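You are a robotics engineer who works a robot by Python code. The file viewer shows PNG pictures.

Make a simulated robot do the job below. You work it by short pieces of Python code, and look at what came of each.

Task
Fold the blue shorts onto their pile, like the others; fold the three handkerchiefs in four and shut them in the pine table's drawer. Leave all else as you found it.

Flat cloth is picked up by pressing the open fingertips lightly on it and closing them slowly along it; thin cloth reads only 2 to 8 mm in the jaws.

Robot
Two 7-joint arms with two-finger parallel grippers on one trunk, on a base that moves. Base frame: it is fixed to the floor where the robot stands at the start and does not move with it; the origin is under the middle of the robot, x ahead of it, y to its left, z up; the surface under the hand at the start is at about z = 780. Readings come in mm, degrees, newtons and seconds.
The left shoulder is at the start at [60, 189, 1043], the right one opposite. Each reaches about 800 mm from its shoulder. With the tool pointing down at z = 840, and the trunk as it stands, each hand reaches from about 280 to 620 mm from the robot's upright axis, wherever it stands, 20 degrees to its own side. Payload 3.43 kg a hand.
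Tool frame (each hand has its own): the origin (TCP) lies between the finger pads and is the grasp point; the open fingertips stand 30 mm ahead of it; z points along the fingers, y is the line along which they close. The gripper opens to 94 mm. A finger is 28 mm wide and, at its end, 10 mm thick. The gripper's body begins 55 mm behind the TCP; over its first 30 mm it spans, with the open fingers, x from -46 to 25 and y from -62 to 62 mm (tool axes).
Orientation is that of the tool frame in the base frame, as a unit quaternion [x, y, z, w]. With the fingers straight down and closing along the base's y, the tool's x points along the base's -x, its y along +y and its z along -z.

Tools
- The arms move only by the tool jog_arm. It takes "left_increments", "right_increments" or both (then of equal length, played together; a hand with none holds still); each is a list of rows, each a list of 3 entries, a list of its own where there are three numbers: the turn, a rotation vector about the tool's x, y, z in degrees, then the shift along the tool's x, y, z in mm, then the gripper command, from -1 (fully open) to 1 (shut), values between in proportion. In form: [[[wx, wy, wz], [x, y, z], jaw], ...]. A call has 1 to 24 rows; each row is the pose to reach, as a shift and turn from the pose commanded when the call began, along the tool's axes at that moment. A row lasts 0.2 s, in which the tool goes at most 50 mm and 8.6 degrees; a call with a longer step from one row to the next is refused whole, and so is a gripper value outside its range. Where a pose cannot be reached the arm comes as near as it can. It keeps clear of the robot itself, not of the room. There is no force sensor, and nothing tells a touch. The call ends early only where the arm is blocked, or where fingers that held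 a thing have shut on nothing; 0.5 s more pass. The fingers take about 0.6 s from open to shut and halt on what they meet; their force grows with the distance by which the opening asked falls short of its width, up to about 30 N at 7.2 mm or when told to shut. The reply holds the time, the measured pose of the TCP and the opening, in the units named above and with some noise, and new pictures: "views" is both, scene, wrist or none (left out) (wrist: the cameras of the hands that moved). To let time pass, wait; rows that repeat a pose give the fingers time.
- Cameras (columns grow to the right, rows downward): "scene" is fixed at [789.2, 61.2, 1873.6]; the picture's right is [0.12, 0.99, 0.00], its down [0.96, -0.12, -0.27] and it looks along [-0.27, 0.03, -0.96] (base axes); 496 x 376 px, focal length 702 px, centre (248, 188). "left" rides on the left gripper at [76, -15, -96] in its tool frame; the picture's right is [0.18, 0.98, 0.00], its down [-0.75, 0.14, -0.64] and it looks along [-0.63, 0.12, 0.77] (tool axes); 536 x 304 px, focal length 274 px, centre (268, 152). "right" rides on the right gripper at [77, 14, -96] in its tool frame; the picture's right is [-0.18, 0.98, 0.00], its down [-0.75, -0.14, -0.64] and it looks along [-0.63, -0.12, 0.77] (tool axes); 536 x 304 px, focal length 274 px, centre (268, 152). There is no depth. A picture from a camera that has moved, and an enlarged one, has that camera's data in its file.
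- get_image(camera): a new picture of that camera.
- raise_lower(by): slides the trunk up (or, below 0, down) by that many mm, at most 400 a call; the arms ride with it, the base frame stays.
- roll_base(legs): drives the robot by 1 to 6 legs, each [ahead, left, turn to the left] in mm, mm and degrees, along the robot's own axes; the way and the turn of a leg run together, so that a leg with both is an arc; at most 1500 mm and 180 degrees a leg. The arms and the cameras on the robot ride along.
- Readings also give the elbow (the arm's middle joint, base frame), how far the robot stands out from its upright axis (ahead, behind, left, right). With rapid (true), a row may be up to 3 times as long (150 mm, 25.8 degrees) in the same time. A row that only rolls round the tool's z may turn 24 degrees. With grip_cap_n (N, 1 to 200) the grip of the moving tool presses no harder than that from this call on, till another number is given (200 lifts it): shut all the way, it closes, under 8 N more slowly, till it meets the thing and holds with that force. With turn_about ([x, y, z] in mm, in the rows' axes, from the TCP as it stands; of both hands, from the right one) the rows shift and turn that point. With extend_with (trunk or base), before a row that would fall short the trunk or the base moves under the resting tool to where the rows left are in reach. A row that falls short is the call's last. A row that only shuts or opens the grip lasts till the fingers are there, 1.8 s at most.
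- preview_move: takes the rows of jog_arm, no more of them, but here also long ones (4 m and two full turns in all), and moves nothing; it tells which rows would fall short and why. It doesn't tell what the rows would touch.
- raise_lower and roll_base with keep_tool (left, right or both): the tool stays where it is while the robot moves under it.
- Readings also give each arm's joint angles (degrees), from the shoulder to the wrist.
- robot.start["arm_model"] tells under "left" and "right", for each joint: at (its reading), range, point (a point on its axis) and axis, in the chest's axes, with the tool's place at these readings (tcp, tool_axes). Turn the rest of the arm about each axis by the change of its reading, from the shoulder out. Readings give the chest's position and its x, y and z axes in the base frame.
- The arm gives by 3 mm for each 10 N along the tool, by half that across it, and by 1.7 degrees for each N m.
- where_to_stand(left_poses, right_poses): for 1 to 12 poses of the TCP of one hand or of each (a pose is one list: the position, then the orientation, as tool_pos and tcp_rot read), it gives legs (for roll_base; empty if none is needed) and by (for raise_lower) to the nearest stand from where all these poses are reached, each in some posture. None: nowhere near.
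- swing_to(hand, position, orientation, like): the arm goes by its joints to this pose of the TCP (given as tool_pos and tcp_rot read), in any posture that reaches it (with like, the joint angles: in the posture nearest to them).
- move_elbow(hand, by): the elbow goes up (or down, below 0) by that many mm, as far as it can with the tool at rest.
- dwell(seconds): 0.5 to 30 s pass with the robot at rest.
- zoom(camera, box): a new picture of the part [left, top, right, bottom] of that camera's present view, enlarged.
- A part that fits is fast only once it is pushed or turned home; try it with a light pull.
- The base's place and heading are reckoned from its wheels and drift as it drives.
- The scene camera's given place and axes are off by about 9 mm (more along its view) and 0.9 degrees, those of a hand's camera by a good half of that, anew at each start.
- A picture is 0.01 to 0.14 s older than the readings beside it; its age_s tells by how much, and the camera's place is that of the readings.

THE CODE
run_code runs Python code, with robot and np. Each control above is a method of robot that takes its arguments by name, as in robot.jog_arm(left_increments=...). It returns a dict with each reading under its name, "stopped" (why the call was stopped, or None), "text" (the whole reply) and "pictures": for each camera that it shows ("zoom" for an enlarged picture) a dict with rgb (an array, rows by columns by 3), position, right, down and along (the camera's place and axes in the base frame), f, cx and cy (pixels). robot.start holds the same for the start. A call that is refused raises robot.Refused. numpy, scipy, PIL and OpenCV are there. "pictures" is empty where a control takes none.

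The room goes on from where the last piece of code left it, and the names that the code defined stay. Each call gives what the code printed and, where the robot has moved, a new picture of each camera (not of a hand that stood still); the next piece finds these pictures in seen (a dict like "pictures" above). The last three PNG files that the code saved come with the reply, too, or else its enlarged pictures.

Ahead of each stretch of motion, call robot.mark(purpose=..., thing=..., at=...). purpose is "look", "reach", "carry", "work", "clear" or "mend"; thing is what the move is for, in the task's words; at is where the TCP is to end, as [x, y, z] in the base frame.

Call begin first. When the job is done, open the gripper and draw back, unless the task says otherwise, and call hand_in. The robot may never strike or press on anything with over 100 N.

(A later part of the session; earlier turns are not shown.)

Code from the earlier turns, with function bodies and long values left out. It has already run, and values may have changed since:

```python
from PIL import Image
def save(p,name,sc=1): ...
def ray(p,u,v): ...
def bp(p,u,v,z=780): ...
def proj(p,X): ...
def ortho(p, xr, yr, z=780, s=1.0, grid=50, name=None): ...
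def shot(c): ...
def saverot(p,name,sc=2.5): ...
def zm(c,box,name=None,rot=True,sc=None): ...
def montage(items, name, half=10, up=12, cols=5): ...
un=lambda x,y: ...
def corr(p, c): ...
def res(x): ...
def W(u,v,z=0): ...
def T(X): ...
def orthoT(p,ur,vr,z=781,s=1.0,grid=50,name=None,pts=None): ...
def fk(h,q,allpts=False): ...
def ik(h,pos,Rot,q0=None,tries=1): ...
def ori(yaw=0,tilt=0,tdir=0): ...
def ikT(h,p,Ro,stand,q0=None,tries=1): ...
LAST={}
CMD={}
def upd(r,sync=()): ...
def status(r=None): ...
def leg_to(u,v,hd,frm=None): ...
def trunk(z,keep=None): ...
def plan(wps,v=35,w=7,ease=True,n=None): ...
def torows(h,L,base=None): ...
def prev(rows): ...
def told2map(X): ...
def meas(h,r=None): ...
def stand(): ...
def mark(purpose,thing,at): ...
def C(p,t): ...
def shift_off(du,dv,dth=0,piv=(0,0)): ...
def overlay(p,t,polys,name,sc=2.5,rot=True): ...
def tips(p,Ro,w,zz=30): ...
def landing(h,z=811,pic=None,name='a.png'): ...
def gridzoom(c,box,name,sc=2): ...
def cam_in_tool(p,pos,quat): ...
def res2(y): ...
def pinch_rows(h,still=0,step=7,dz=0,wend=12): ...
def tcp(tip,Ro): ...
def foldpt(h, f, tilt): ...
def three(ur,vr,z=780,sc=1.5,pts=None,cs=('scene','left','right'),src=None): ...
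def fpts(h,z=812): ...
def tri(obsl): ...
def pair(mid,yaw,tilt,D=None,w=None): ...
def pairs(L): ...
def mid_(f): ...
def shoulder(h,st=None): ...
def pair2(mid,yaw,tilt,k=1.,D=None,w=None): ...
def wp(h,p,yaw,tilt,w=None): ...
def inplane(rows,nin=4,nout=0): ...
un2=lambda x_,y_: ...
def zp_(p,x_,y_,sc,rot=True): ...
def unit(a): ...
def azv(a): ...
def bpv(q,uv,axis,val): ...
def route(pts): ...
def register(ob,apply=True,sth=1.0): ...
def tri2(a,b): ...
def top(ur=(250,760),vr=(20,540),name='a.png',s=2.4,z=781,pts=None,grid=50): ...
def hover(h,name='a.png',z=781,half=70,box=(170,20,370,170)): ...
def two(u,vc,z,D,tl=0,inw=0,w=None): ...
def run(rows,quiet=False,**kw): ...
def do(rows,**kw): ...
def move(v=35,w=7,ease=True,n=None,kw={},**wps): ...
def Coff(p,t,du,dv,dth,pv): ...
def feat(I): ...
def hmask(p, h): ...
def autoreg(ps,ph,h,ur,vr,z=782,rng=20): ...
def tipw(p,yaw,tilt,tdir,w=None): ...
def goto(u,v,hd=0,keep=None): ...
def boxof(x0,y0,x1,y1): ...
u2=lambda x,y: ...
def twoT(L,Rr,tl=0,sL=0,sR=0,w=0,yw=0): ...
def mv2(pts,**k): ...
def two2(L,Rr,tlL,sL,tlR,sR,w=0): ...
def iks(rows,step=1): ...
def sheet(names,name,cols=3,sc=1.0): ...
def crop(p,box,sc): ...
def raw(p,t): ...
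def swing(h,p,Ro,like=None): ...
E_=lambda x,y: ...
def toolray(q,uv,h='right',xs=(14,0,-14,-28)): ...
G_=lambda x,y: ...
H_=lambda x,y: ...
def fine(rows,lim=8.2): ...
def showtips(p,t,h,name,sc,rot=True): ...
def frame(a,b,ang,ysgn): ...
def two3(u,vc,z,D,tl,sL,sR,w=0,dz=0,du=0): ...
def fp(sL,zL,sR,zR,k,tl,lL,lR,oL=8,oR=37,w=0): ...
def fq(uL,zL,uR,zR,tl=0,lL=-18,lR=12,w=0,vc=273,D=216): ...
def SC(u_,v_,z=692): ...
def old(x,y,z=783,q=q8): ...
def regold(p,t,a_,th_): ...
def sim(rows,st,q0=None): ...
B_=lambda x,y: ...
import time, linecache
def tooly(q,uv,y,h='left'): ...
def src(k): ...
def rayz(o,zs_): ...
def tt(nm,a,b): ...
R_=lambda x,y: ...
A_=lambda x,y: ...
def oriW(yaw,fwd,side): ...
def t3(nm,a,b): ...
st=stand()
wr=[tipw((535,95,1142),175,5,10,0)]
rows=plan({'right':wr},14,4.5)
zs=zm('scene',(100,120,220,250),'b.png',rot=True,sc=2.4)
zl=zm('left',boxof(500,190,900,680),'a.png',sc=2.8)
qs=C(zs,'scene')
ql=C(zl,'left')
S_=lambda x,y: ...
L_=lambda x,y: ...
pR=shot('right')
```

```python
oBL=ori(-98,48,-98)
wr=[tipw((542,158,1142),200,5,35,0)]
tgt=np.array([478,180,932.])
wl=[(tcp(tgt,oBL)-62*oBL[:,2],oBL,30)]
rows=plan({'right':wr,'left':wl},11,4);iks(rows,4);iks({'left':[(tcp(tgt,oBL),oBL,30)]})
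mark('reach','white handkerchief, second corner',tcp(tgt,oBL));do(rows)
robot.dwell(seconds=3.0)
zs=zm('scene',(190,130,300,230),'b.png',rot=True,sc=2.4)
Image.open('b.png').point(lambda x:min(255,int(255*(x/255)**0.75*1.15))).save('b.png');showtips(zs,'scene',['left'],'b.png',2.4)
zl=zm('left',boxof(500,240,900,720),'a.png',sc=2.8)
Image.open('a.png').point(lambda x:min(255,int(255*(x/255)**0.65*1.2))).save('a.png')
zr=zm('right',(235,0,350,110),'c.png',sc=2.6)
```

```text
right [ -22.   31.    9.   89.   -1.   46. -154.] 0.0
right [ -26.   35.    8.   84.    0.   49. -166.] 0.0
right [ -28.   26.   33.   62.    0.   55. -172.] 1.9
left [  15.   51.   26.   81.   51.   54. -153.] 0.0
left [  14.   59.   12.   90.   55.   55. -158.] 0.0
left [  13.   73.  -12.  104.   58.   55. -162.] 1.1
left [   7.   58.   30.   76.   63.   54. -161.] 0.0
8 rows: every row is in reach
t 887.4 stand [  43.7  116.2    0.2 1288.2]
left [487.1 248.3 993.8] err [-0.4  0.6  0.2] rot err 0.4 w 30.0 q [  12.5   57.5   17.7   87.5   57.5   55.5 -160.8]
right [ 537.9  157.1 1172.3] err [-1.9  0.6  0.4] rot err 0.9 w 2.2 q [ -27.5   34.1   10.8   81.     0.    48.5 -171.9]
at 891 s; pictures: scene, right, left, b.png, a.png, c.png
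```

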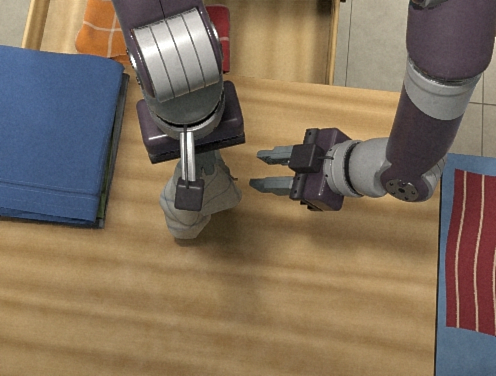

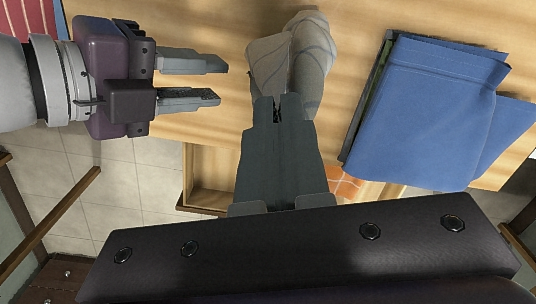

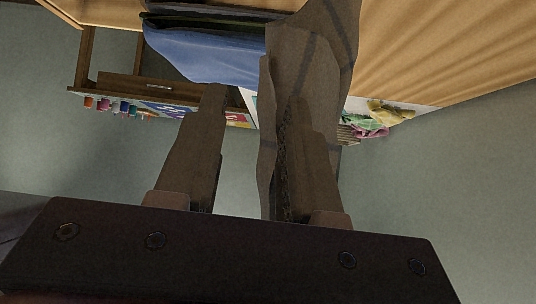

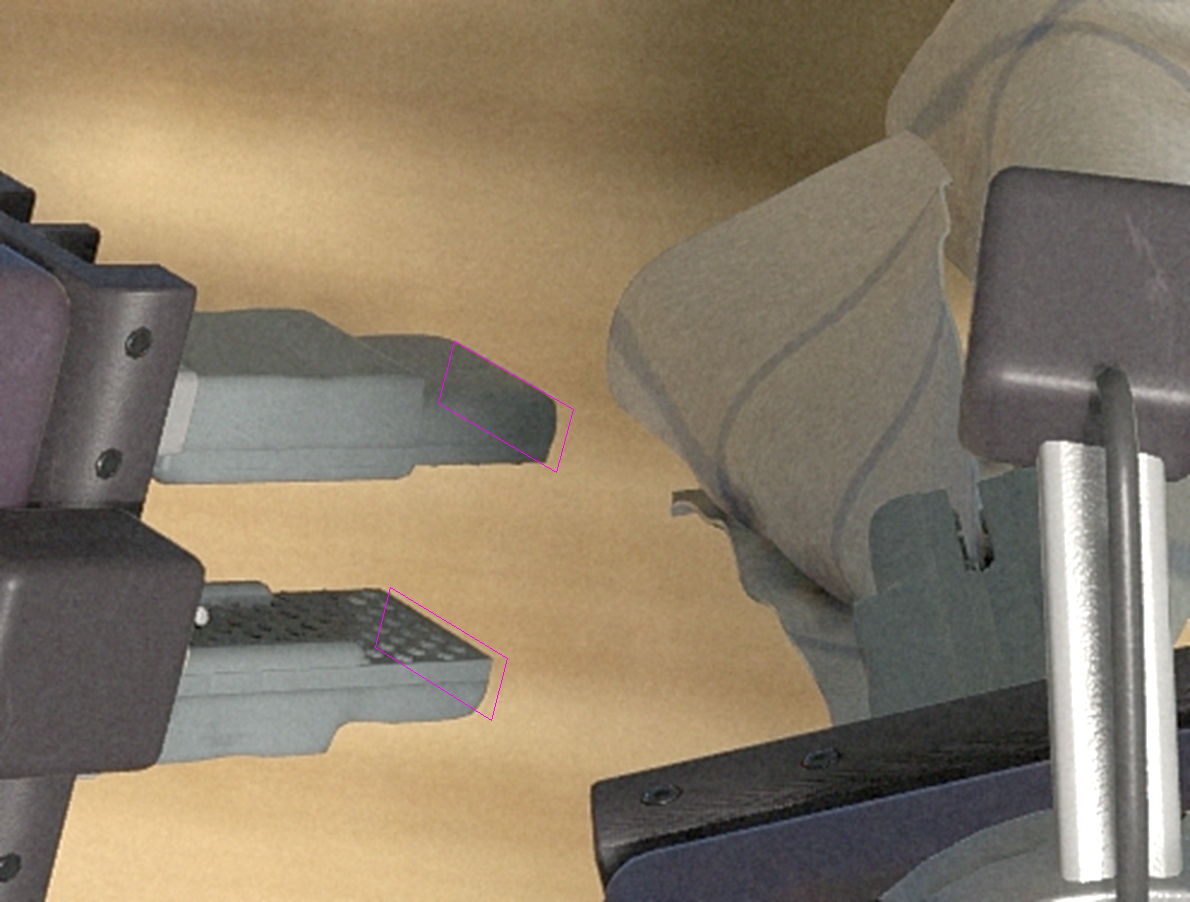

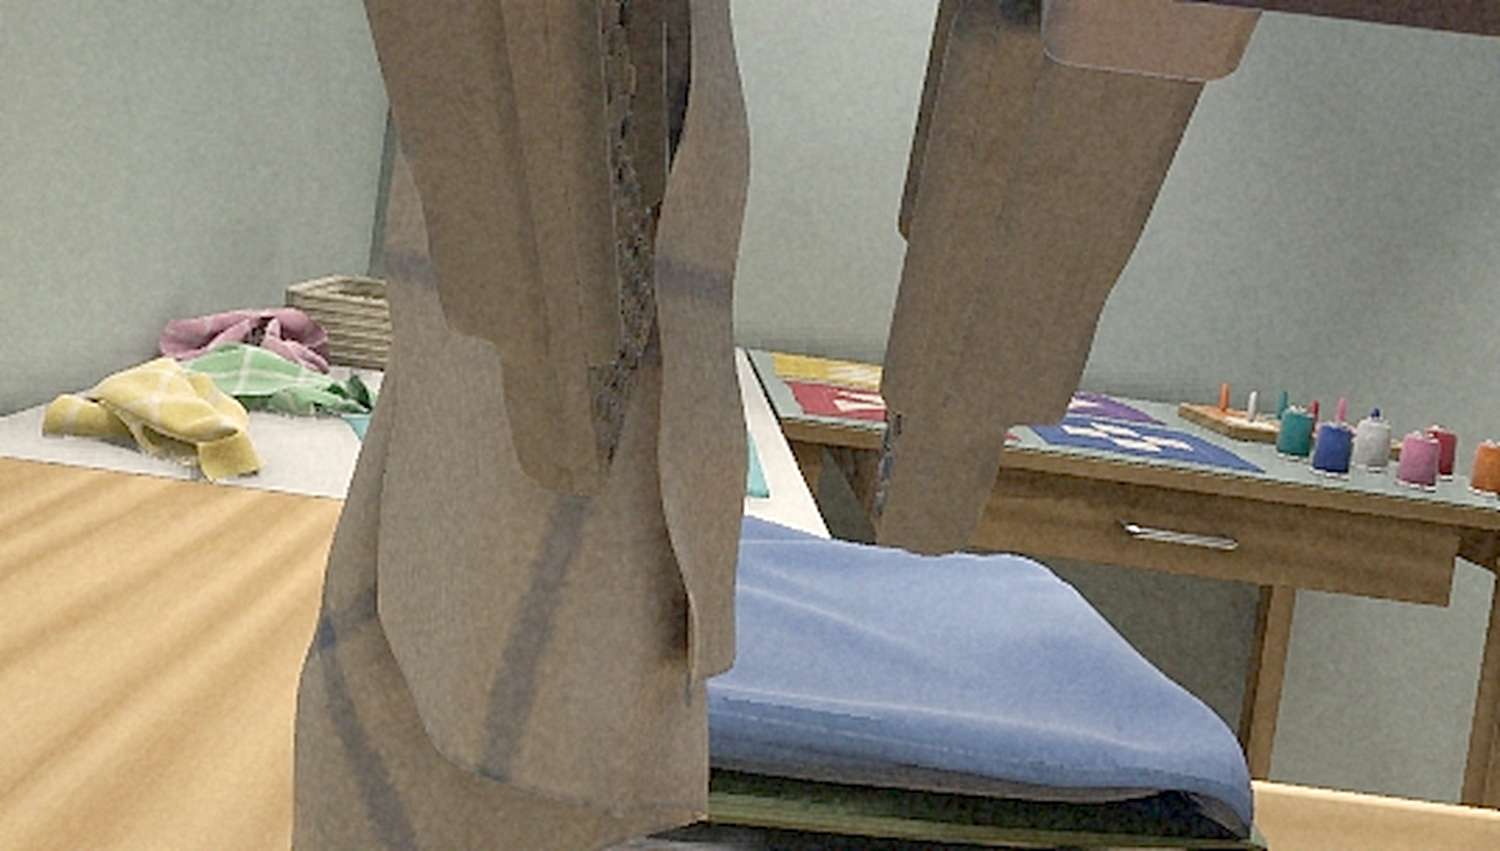

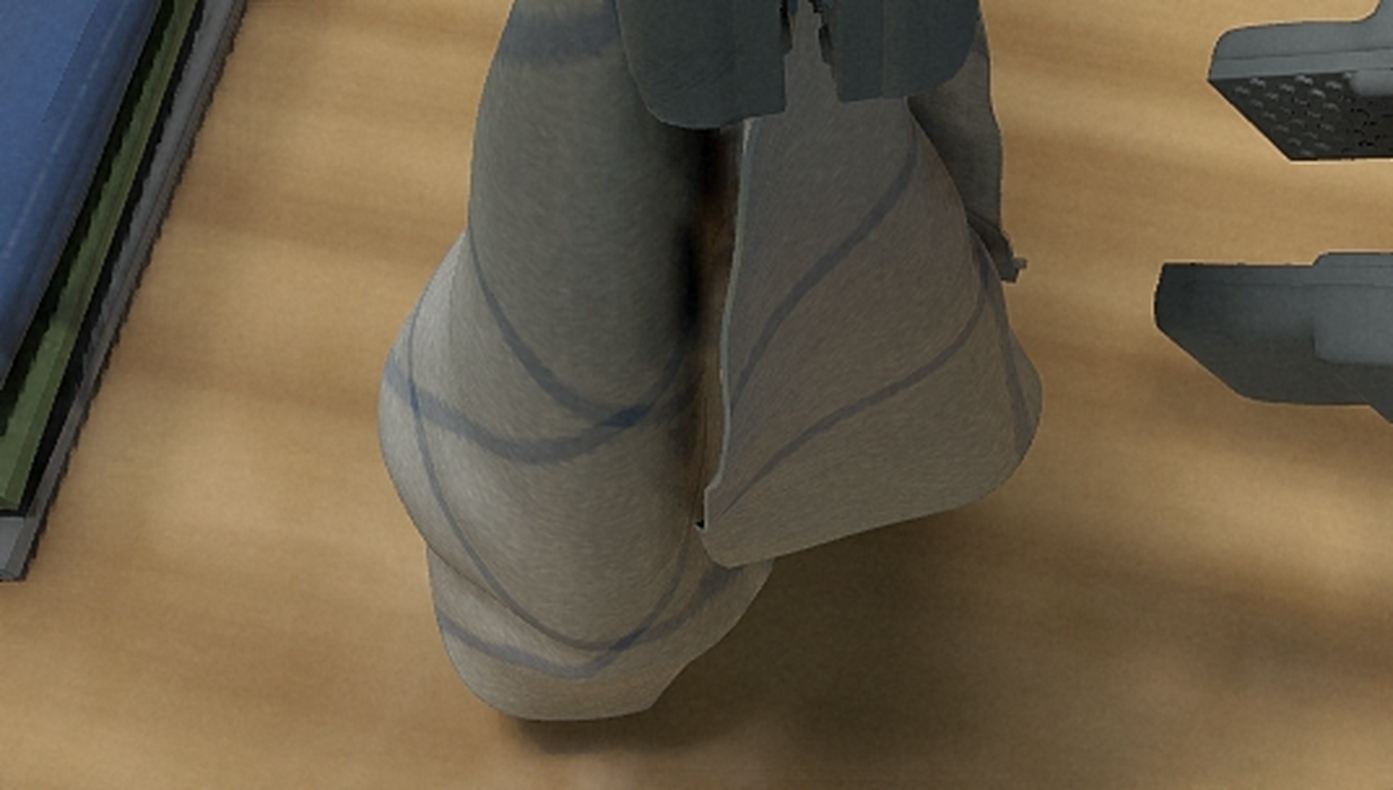

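```python
qs=C(zs,'scene');ql=C(zl,'left');qr=C(zr,'right');S_=lambda x,y:(qs,zp_(zs,x,y,2.4));L_=lambda x,y:(ql,zp_(zl,x,y,2.8));R_=lambda x,y:(qr,zp_(zr,x,y,2.6))
p,Ro=meas('left')
def tt(nm,*a):
    X,r=tri(list(a));print(nm,X,[x_.round(0).tolist() for x_ in r],'tool',Ro.T@(X-p));return X
KB=tt('KB',S_(671,516),L_(690,700));tt('KB r',R_(1026,262),L_(690,700))
tt('hem 25',S_(690,503),L_(665,520))
tt('hem line',S_(732,535),L_(658,275))
tt('lobe cross',S_(733,505),L_(636,345));tt('lobe cross r',R_(985,270),L_(636,345))
tt('lobe line end',S_(622,320),L_(493,778));tt('lobe line end r',R_(1022,440),L_(493,778))
tt('lobe sil',S_(612,385),L_(570,795))
print('wing bottom',toolray(ql,L_(733,668)[1],'left',(30,20,10,0,-10,-20)))
print('lobe bottom',toolray(ql,L_(706,820)[1],'left',(50,40,30,20,10,0)))
print('finger inner tip',toolray(ql,L_(603,490)[1],'left',(14,)),toolray(ql,L_(655,345)[1],'left',(-14,)),toolray(ql,L_(876,545)[1],'left',(14,)))
```

```text
KB [481.8 195.4 929.1] [[-1.0, 12.0], [-11.0, 2.0]] tool [12.4  1.5 82.8]
KB r [487.2 191.8 925.8] [[-0.0, 3.0], [3.0, -1.0]] tool [13.   7.4 87.1]
hem 25 [490.2 193.7 954.1] [[-1.0, 9.0], [-8.0, 1.0]] tool [-6.5 10.2 66.5]
hem line [496.2 188.4 989.5] [[-1.0, 10.0], [-8.0, 1.0]] tool [-35.7  17.1  46.1]
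lobe cross [497.8 188.4 978.6] [[-1.0, 10.0], [-8.0, 1.0]] tool [-27.5  18.7  53.3]
lobe cross r [504.4 182.9 975.9] [[-1.0, 8.0], [7.0, -1.0]] tool [-28.5  25.9  58.4]
lobe line end [508.8 206.9 919.4] [[1.0, 10.0], [-10.0, 2.0]] tool [29.8 26.7 78.2]
lobe line end r [514.7 195.7 912.2] [[0.0, 3.0], [4.0, -1.0]] tool [28.3 34.  90.7]
lobe sil [498.  207.1 918.4] [[0.0, 10.0], [-10.0, 2.0]] tool [29.6 15.9 79.8]
wing bottom [[ 30.   -1.6  28.8]
 [ 20.   -0.6  53.6]
 [ 10.    0.4  78.3]
 [  0.    1.4 103.1]
 [-10.    2.4 127.9]
 [-20.    3.4 152.6]]
lobe bottom [[ 50.   -2.2  11.4]
 [ 40.   -0.7  46.9]
 [ 30.    0.7  82.4]
 [ 20.    2.1 117.9]
 [ 10.    3.6 153.4]
 [  0.    5.  188.9]]
finger inner tip [[14.  15.9 25.6]] [[-14.   16.1  35.7]] [[ 14.  -14.8  27.5]]
at 891 s; pictures: none, as the robot has not moved
```

```python
ims=[]
for i in range(3):
    zl=zm('left',boxof(500,240,900,720),'a.png',sc=2.8);ims.append(Image.open('a.png').crop((450,0,950,850)));time.sleep(.2)
    if i==1: zs=zm('scene',(190,130,300,230),'b.png',rot=True,sc=2.4)
M=Image.new('RGB',(1500,850));[M.paste(a,(500*i,0)) for i,a in enumerate(ims)];M.point(lambda x:min(255,int(255*(x/255)**0.65*1.3))).save('a.png')
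Image.open('b.png').point(lambda x:min(255,int(255*(x/255)**0.75*1.15))).save('b.png')
```

```text
at 891 s; pictures: a.png, b.png
```

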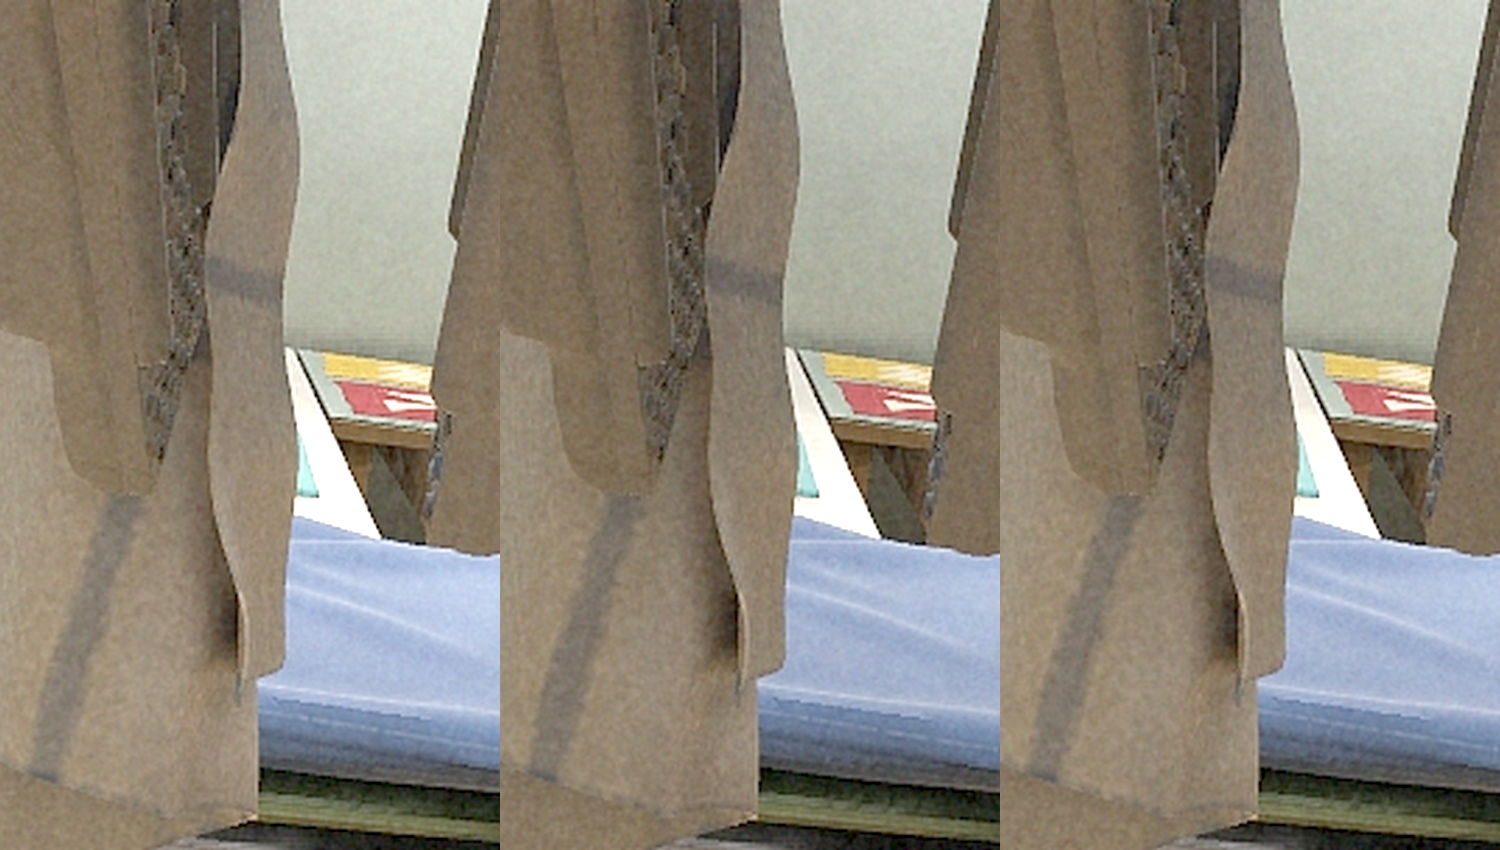

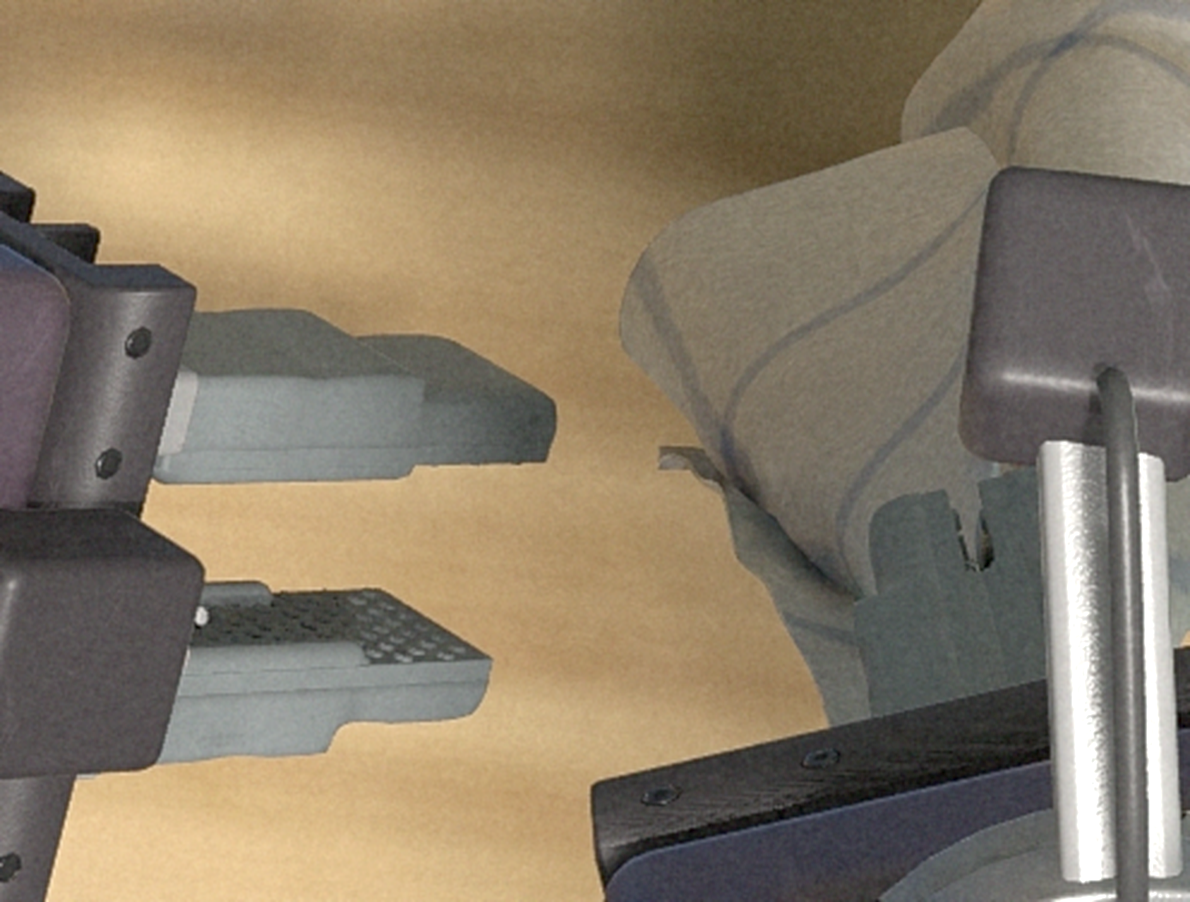

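```python
robot.dwell(seconds=5.0)
for i in range(3): shot('left');time.sleep(.5)
zl=zm('left',boxof(500,240,900,720),'a.png',sc=2.8)
Image.open('a.png').point(lambda x:min(255,int(255*(x/255)**0.65*1.3))).save('a.png')
zs=zm('scene',(190,130,300,230),'b.png',rot=True,sc=2.4)
Image.open('b.png').point(lambda x:min(255,int(255*(x/255)**0.75*1.15))).save('b.png')
zr=zm('right',(200,10,315,120),'c.png',sc=2.6)
```

```text
at 896 s; pictures: scene, a.png, b.png, c.png
```

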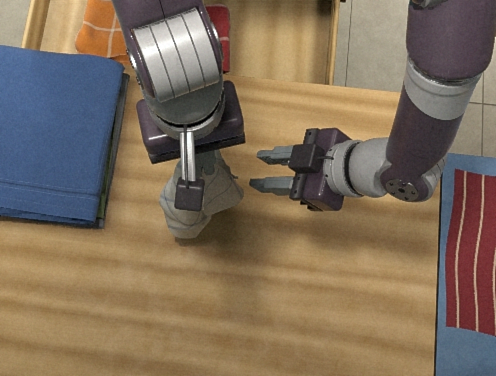

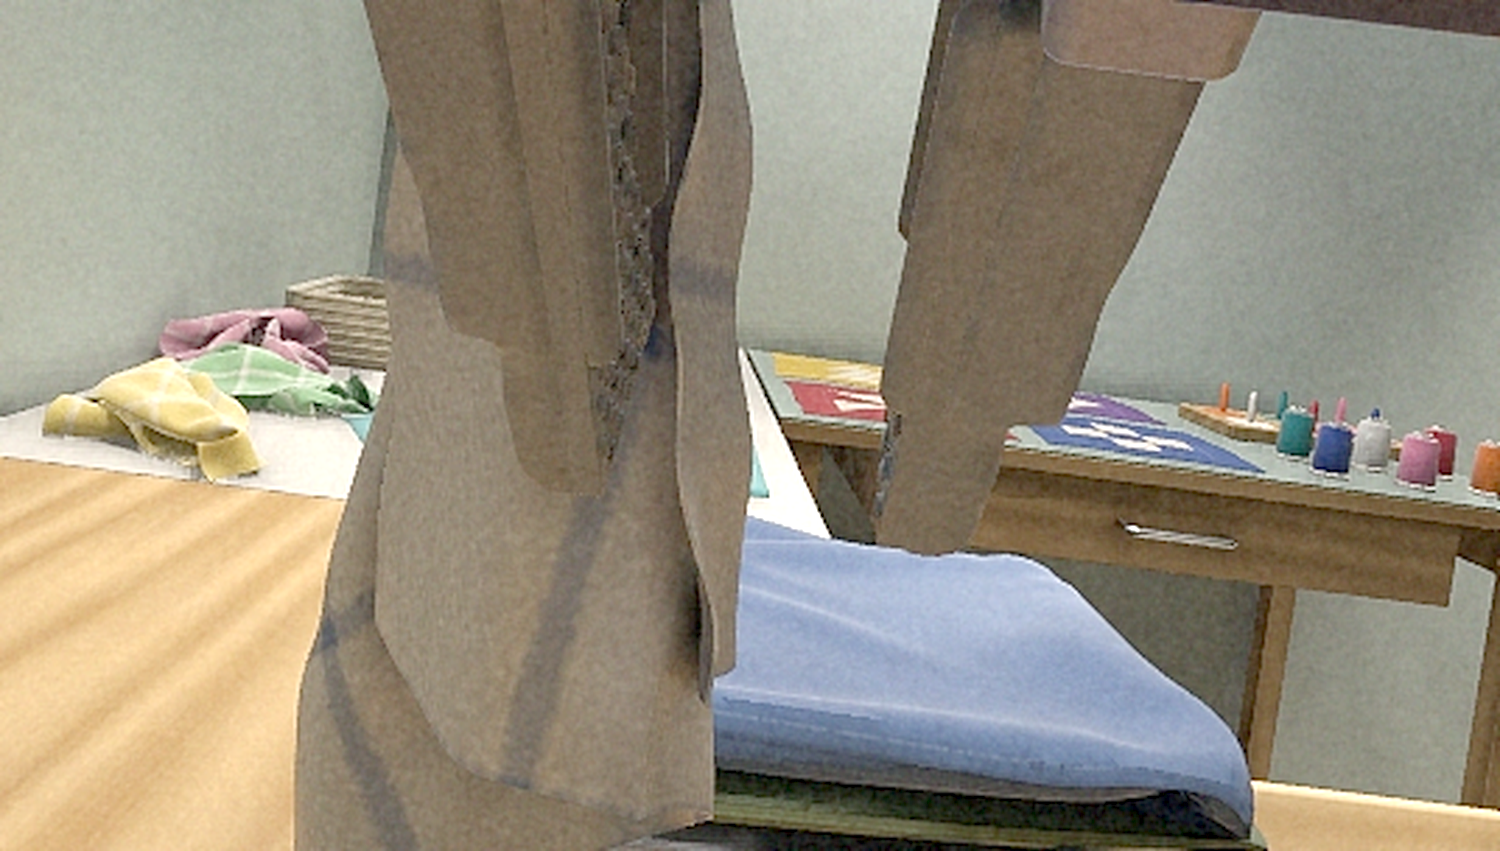

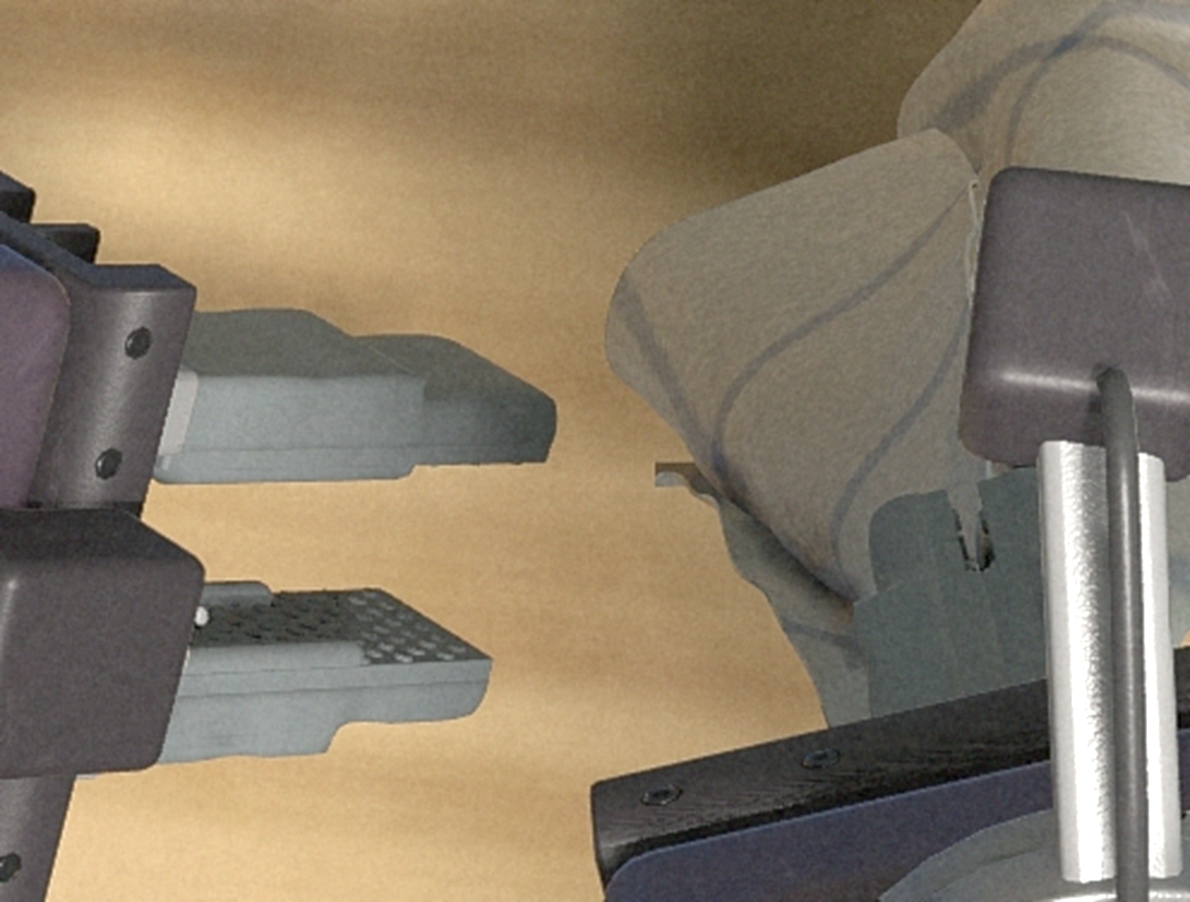

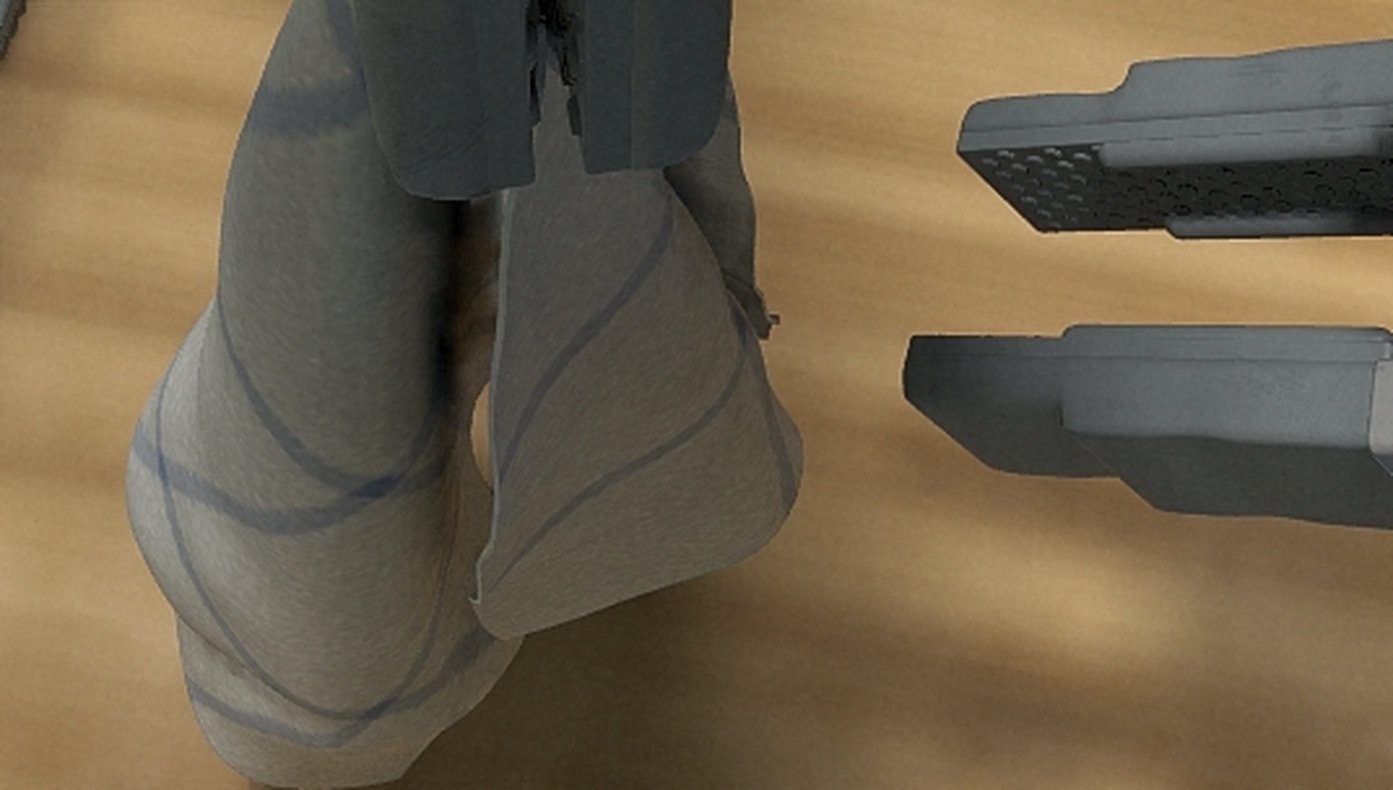

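```python
qs=C(zs,'scene');ql=C(zl,'left');qr=C(zr,'right')
p,Ro=meas('left')
KB=tt('KB',S_(655,485),L_(709,700));tt('KB r',R_(779,320),L_(709,700));tt('KB flap',S_(655,463),L_(700,690))
tt('hem 25',S_(680,474),L_(683,520))
tt('hem line',S_(720,508),L_(672,275))
tt('lobe cross',S_(722,480),L_(653,347));tt('lobe cross r',R_(740,320),L_(653,347))
tt('lobe line end',S_(622,285),L_(515,780));tt('lobe line end r',R_(788,500),L_(515,780))
tt('lobe sil',S_(607,355),L_(590,800))
tt('finger +y upper inner',S_(547,462),L_(655,335));tt('same r',R_(912,337),L_(655,335))
```

```text
KB [482.8 198.3 929.5] [[-0.0, 3.0], [-2.0, 0.0]] tool [14.1  2.2 80.4]
KB r [484.6 192.3 926.3] [[-0.0, 3.0], [3.0, -1.0]] tool [12.7  4.7 86.7]
KB flap [485.4 198.7 930.6] [[0.0, -0.0], [0.0, -0.0]] tool [13.8  4.7 79.1]
hem 25 [490.9 195.6 953.9] [[0.0, -0.0], [0.0, -0.0]] tool [-5.  10.7 65.2]
hem line [496.9 190.5 989. ] [[-0.0, 1.0], [-1.0, 0.0]] tool [-33.9  17.5  44.8]
lobe cross [498.2 190.2 978. ] [[-0.0, 2.0], [-1.0, 0.0]] tool [-25.7  18.7  52.3]
lobe cross r [501.3 183.5 976.1] [[-1.0, 7.0], [6.0, -1.0]] tool [-28.6  22.8  58.2]
lobe line end [509.9 206.7 917.9] [[-0.0, -1.0], [1.0, -0.0]] tool [30.9 27.8 79.3]
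lobe line end r [511.9 198.4 913.4] [[0.0, 4.0], [5.0, -1.0]] tool [28.9 30.9 88.2]
lobe sil [498.7 207.8 917.2] [[0.0, 0.0], [-0.0, 0.0]] tool [31.1 16.5 80. ]
finger +y upper inner [498.5 216.5 982.2] [[0.0, -0.0], [0.0, -0.0]] tool [-11.4  15.5  30. ]
same r [501.  209.8 980.7] [[-1.0, 7.0], [7.0, -1.0]] tool [-14.5  18.9  35.7]
at 896 s; pictures: none, as the robot has not moved
```

```python
P0,R0=CMD['left'];P0m=p.copy()
tq=lambda x,y,z,w:(P0+R0@np.array([x,y,z-30.]),R0,w)
mark('reach','white handkerchief, second corner',tq(10,-14,97,0)[0])
move(v=10,left=[tq(18,-7,55,30),tq(18.5,-7,67,30)])
zl=zm('left',boxof(560,330,800,620),'a.png',sc=2.8)
Image.open('a.png').point(lambda x:min(255,int(255*(x/255)**0.62*1.35))).save('a.png')
zs=zm('scene',(215,150,275,210),'b.png',rot=True,sc=2.4)
Image.open('b.png').point(lambda x:min(255,int(255*(x/255)**0.75*1.15))).save('b.png')
zr=zm('right',(215,25,285,95),'c.png',sc=2.6)
Image.open('c.png').point(lambda x:min(255,int(255*(x/255)**0.75*1.15))).save('c.png')
```

```text
6 rows: every row is in reach
t 898.1 stand [  43.7  116.2    0.2 1288.2]
left [478.3 235.  954.8] err [-0.1  1.3 -0.3] rot err 0.4 w 30.0 q [  10.9   62.3   20.    84.4   61.4   53.2 -164.8]
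right [ 537.9  156.9 1172.2] err [-1.9  0.4  0.3] rot err 0.9 w 2.2 q [ -27.5   34.1   10.8   81.1    0.    48.5 -171.9]
at 898 s; pictures: scene, left, a.png, b.png, c.png
```

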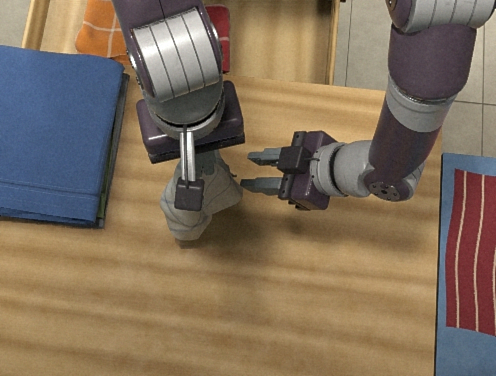

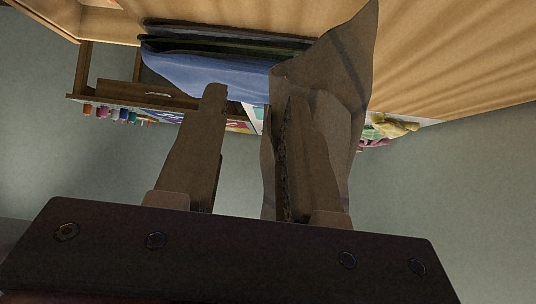

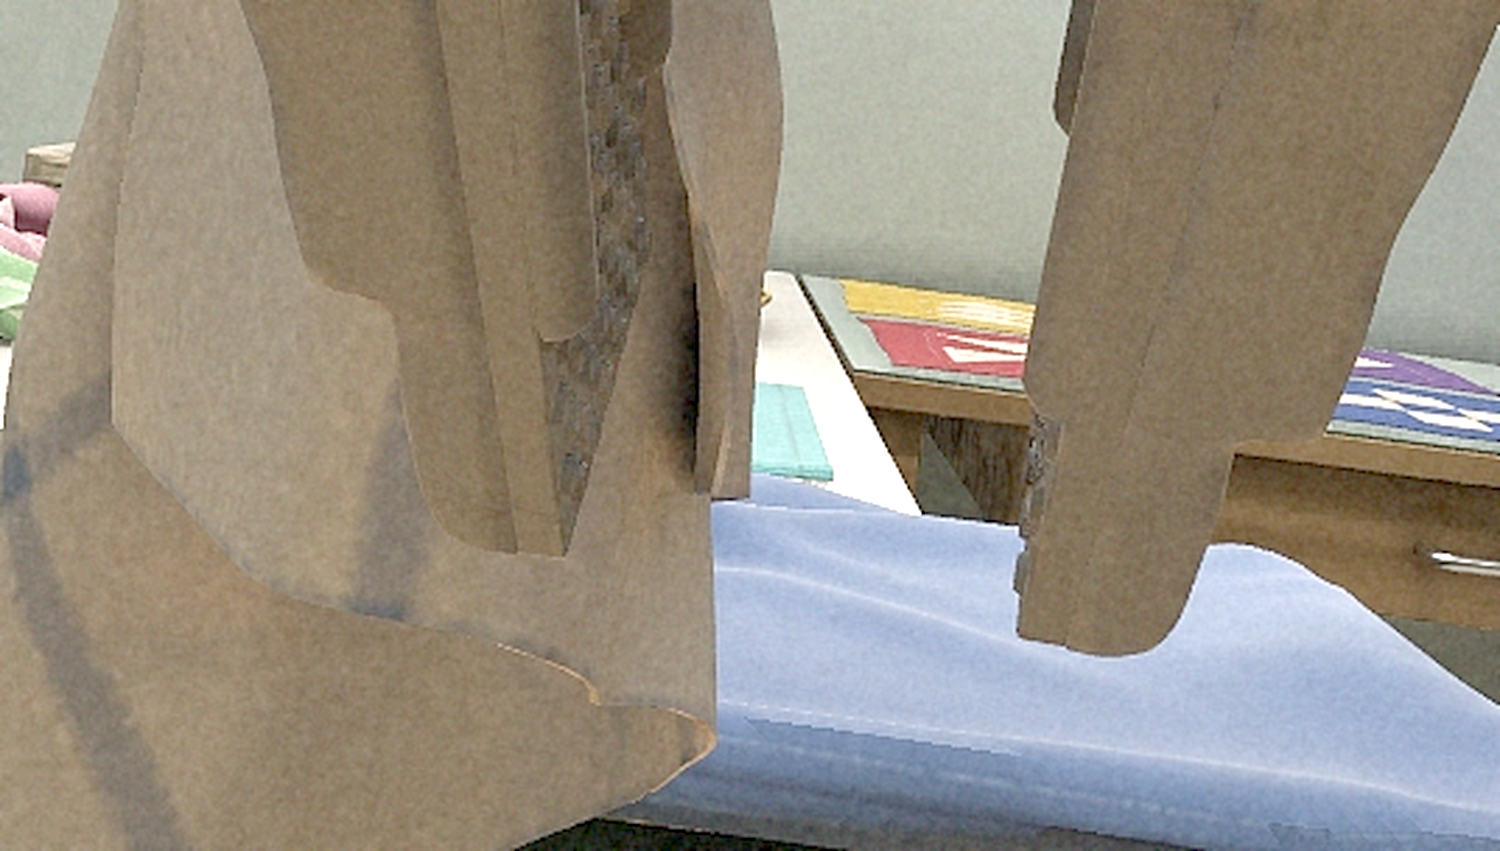

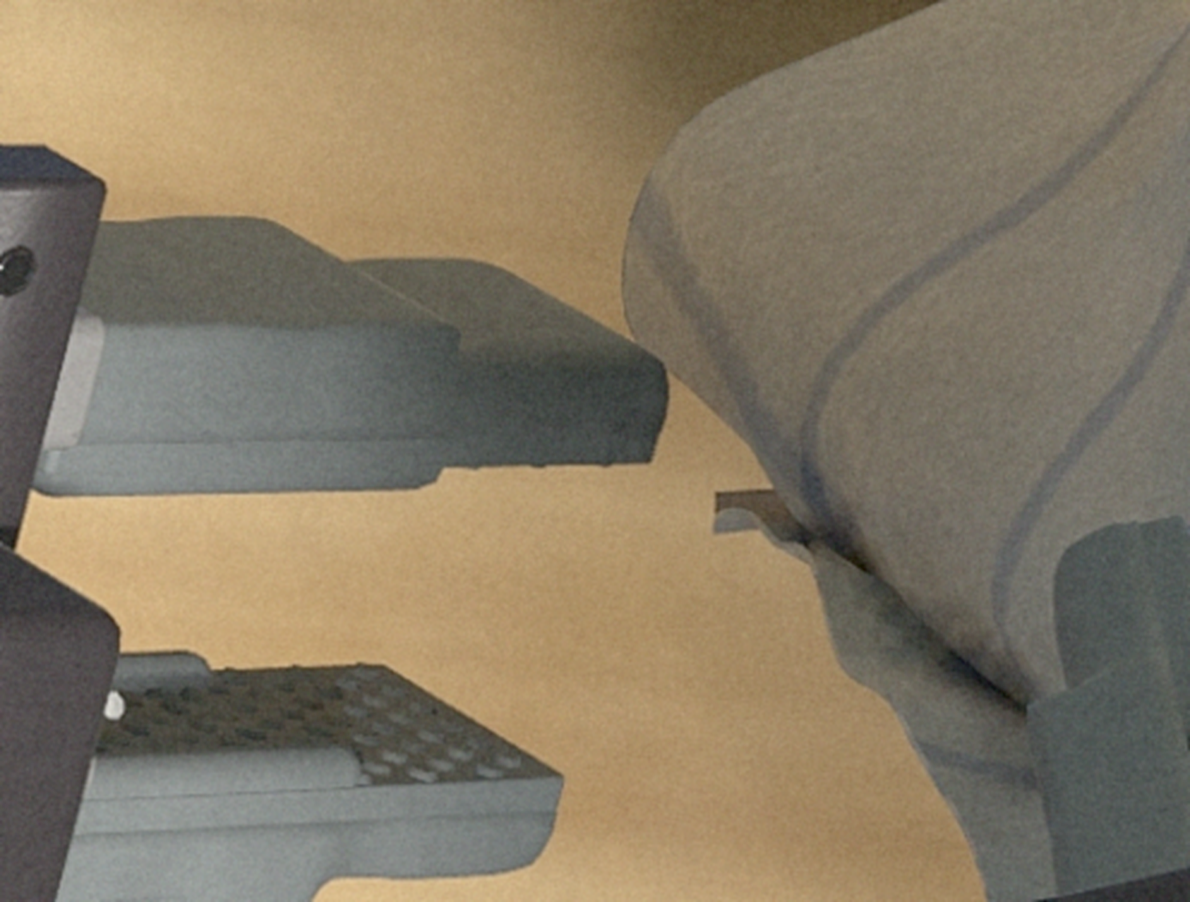

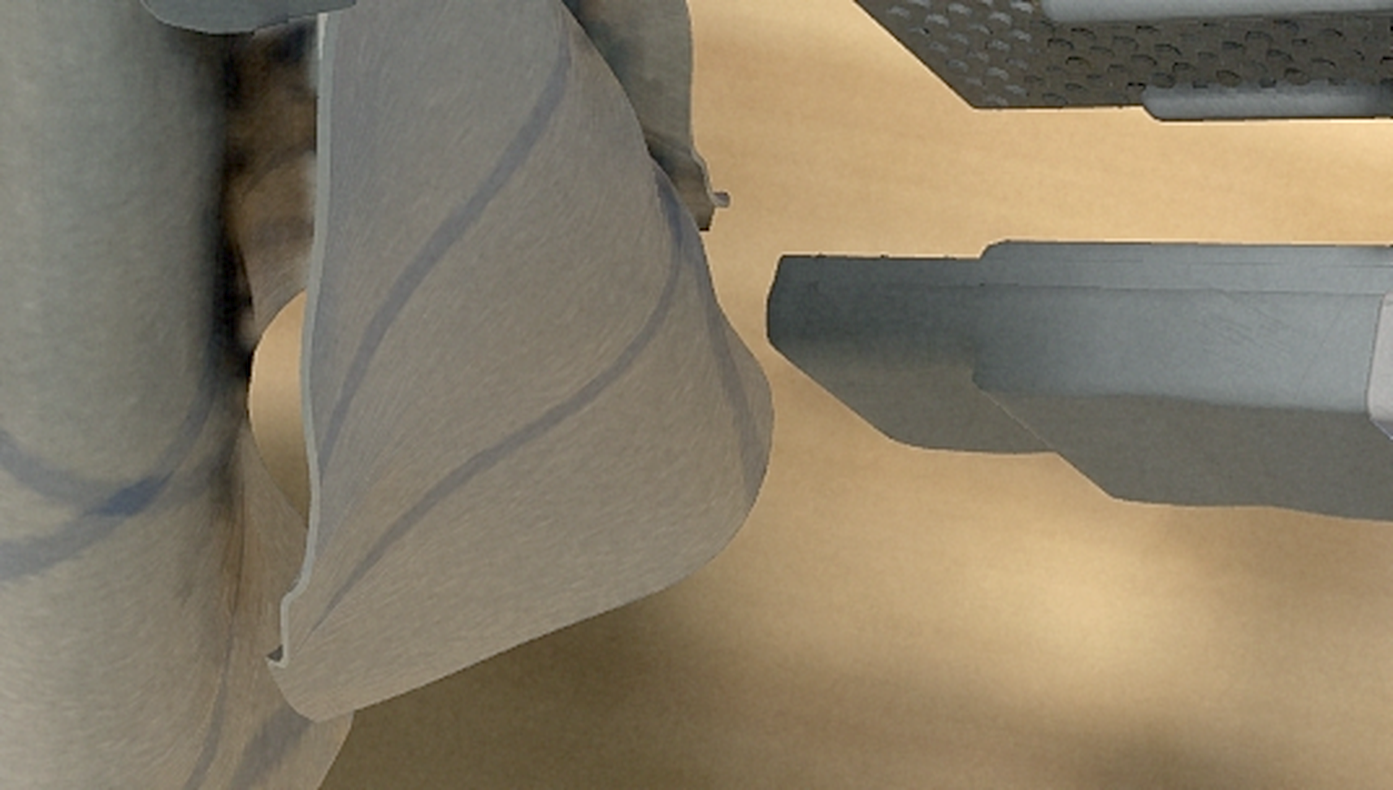

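```python
qs=C(zs,'scene');ql=C(zl,'left');qr=C(zr,'right')
p,Ro=meas('left')
tt('finger',S_(650,462),L_(637,293));tt('KB',S_(714,532),L_(712,492));tt('flap',S_(716,492),L_(695,490))
tt('hem a',S_(735,510),L_(715,290));tt('hem b',S_(748,512),L_(690,200));tt('hem c',S_(765,532),L_(668,80))
tt('lobe line end',S_(650,185),L_(382,615));tt('lobe sil',S_(625,300),L_(480,640))
for a in[(695,290),(697,400),(695,490),(748,495),(715,740),(597,700),(500,645)]:print(a,np.round(toolray(ql,L_(*a)[1],'left',(10,0,-10,-20,-30))[:,1:],0).tolist())
```

```text
finger [490.1 203.4 943.1] [[-0.0, 2.0], [-2.0, 0.0]] tool [-11.2  15.9  29.9]
KB [480.8 196.2 927.5] [[-1.0, 8.0], [-8.0, 1.0]] tool [-5.3  7.6 46.6]
flap [483.4 196.4 927.2] [[-0.0, 2.0], [-2.0, 0.0]] tool [-4.7 10.1 46.4]
hem a [485.1 195.  943. ] [[0.0, -3.0], [3.0, -0.0]] tool [-17.1  12.1  36.6]
hem b [487.6 194.1 950.1] [[0.0, -1.0], [1.0, -0.0]] tool [-22.7  14.7  32.3]
hem c [489.8 192.8 959.9] [[-0.0, 4.0], [-4.0, 0.0]] tool [-30.7  17.1  26.6]
lobe line end [507.7 205.4 915.8] [[-0.0, -5.0], [6.0, -1.0]] tool [12.1 32.9 45. ]
lobe sil [498.1 206.8 915.9] [[0.0, 3.0], [-3.0, 0.0]] tool [12.1 23.2 44.9]
(695, 290) [[8.0, -0.0], [10.0, 14.0], [12.0, 27.0], [14.0, 41.0], [16.0, 54.0]]
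(697, 400) [[7.0, 11.0], [9.0, 27.0], [11.0, 42.0], [13.0, 57.0], [16.0, 72.0]]
(695, 490) [[8.0, 22.0], [10.0, 39.0], [12.0, 56.0], [14.0, 72.0], [16.0, 89.0]]
(748, 495) [[4.0, 22.0], [6.0, 38.0], [7.0, 55.0], [9.0, 72.0], [10.0, 88.0]]
(715, 740) [[6.0, 60.0], [8.0, 82.0], [10.0, 104.0], [12.0, 127.0], [13.0, 149.0]]
(597, 700) [[16.0, 57.0], [19.0, 78.0], [22.0, 100.0], [25.0, 122.0], [29.0, 143.0]]
(500, 645) [[23.0, 50.0], [28.0, 71.0], [32.0, 91.0], [36.0, 112.0], [40.0, 133.0]]
at 898 s; pictures: none, as the robot has not moved
```

```python
P1,R1=CMD['left']
rows={'left':[(P1+R1@np.array([x,y,z]),R1,w) for x,y,z,w in[(0,-2,9,30),(-1.5,-5.5,18,30),(-6,-8,26,30),(-10,-5,28,18),(-11,0,28,0),(-11,0,28,0)]]}
run(rows)
zl=zm('left',boxof(560,330,800,620),'a.png',sc=2.8)
Image.open('a.png').point(lambda x:min(255,int(255*(x/255)**0.62*1.35))).save('a.png')
zs=zm('scene',(205,150,275,210),'b.png',rot=True,sc=2.4)
Image.open('b.png').point(lambda x:min(255,int(255*(x/255)**0.75*1.15))).save('b.png')
zr=zm('right',(215,25,285,95),'c.png',sc=2.6)
Image.open('c.png').point(lambda x:min(255,int(255*(x/255)**0.75*1.15))).save('c.png')
```

```text
t 899.5 stand [  43.7  116.2    0.2 1288.2]
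left [474.2 206.5 944.1] err [-0.4  0.7 -0.4] rot err 0.6 w 0.4 q [   6.8   62.7   21.8   84.2   66.4   51.2 -166.6]
right [ 538.1  156.8 1172.1] err [-1.8  0.3  0.2] rot err 0.9 w 2.2 q [ -27.5   34.1   10.8   81.1    0.    48.5 -171.9]
at 901 s; pictures: scene, left, a.png, b.png, c.png
```

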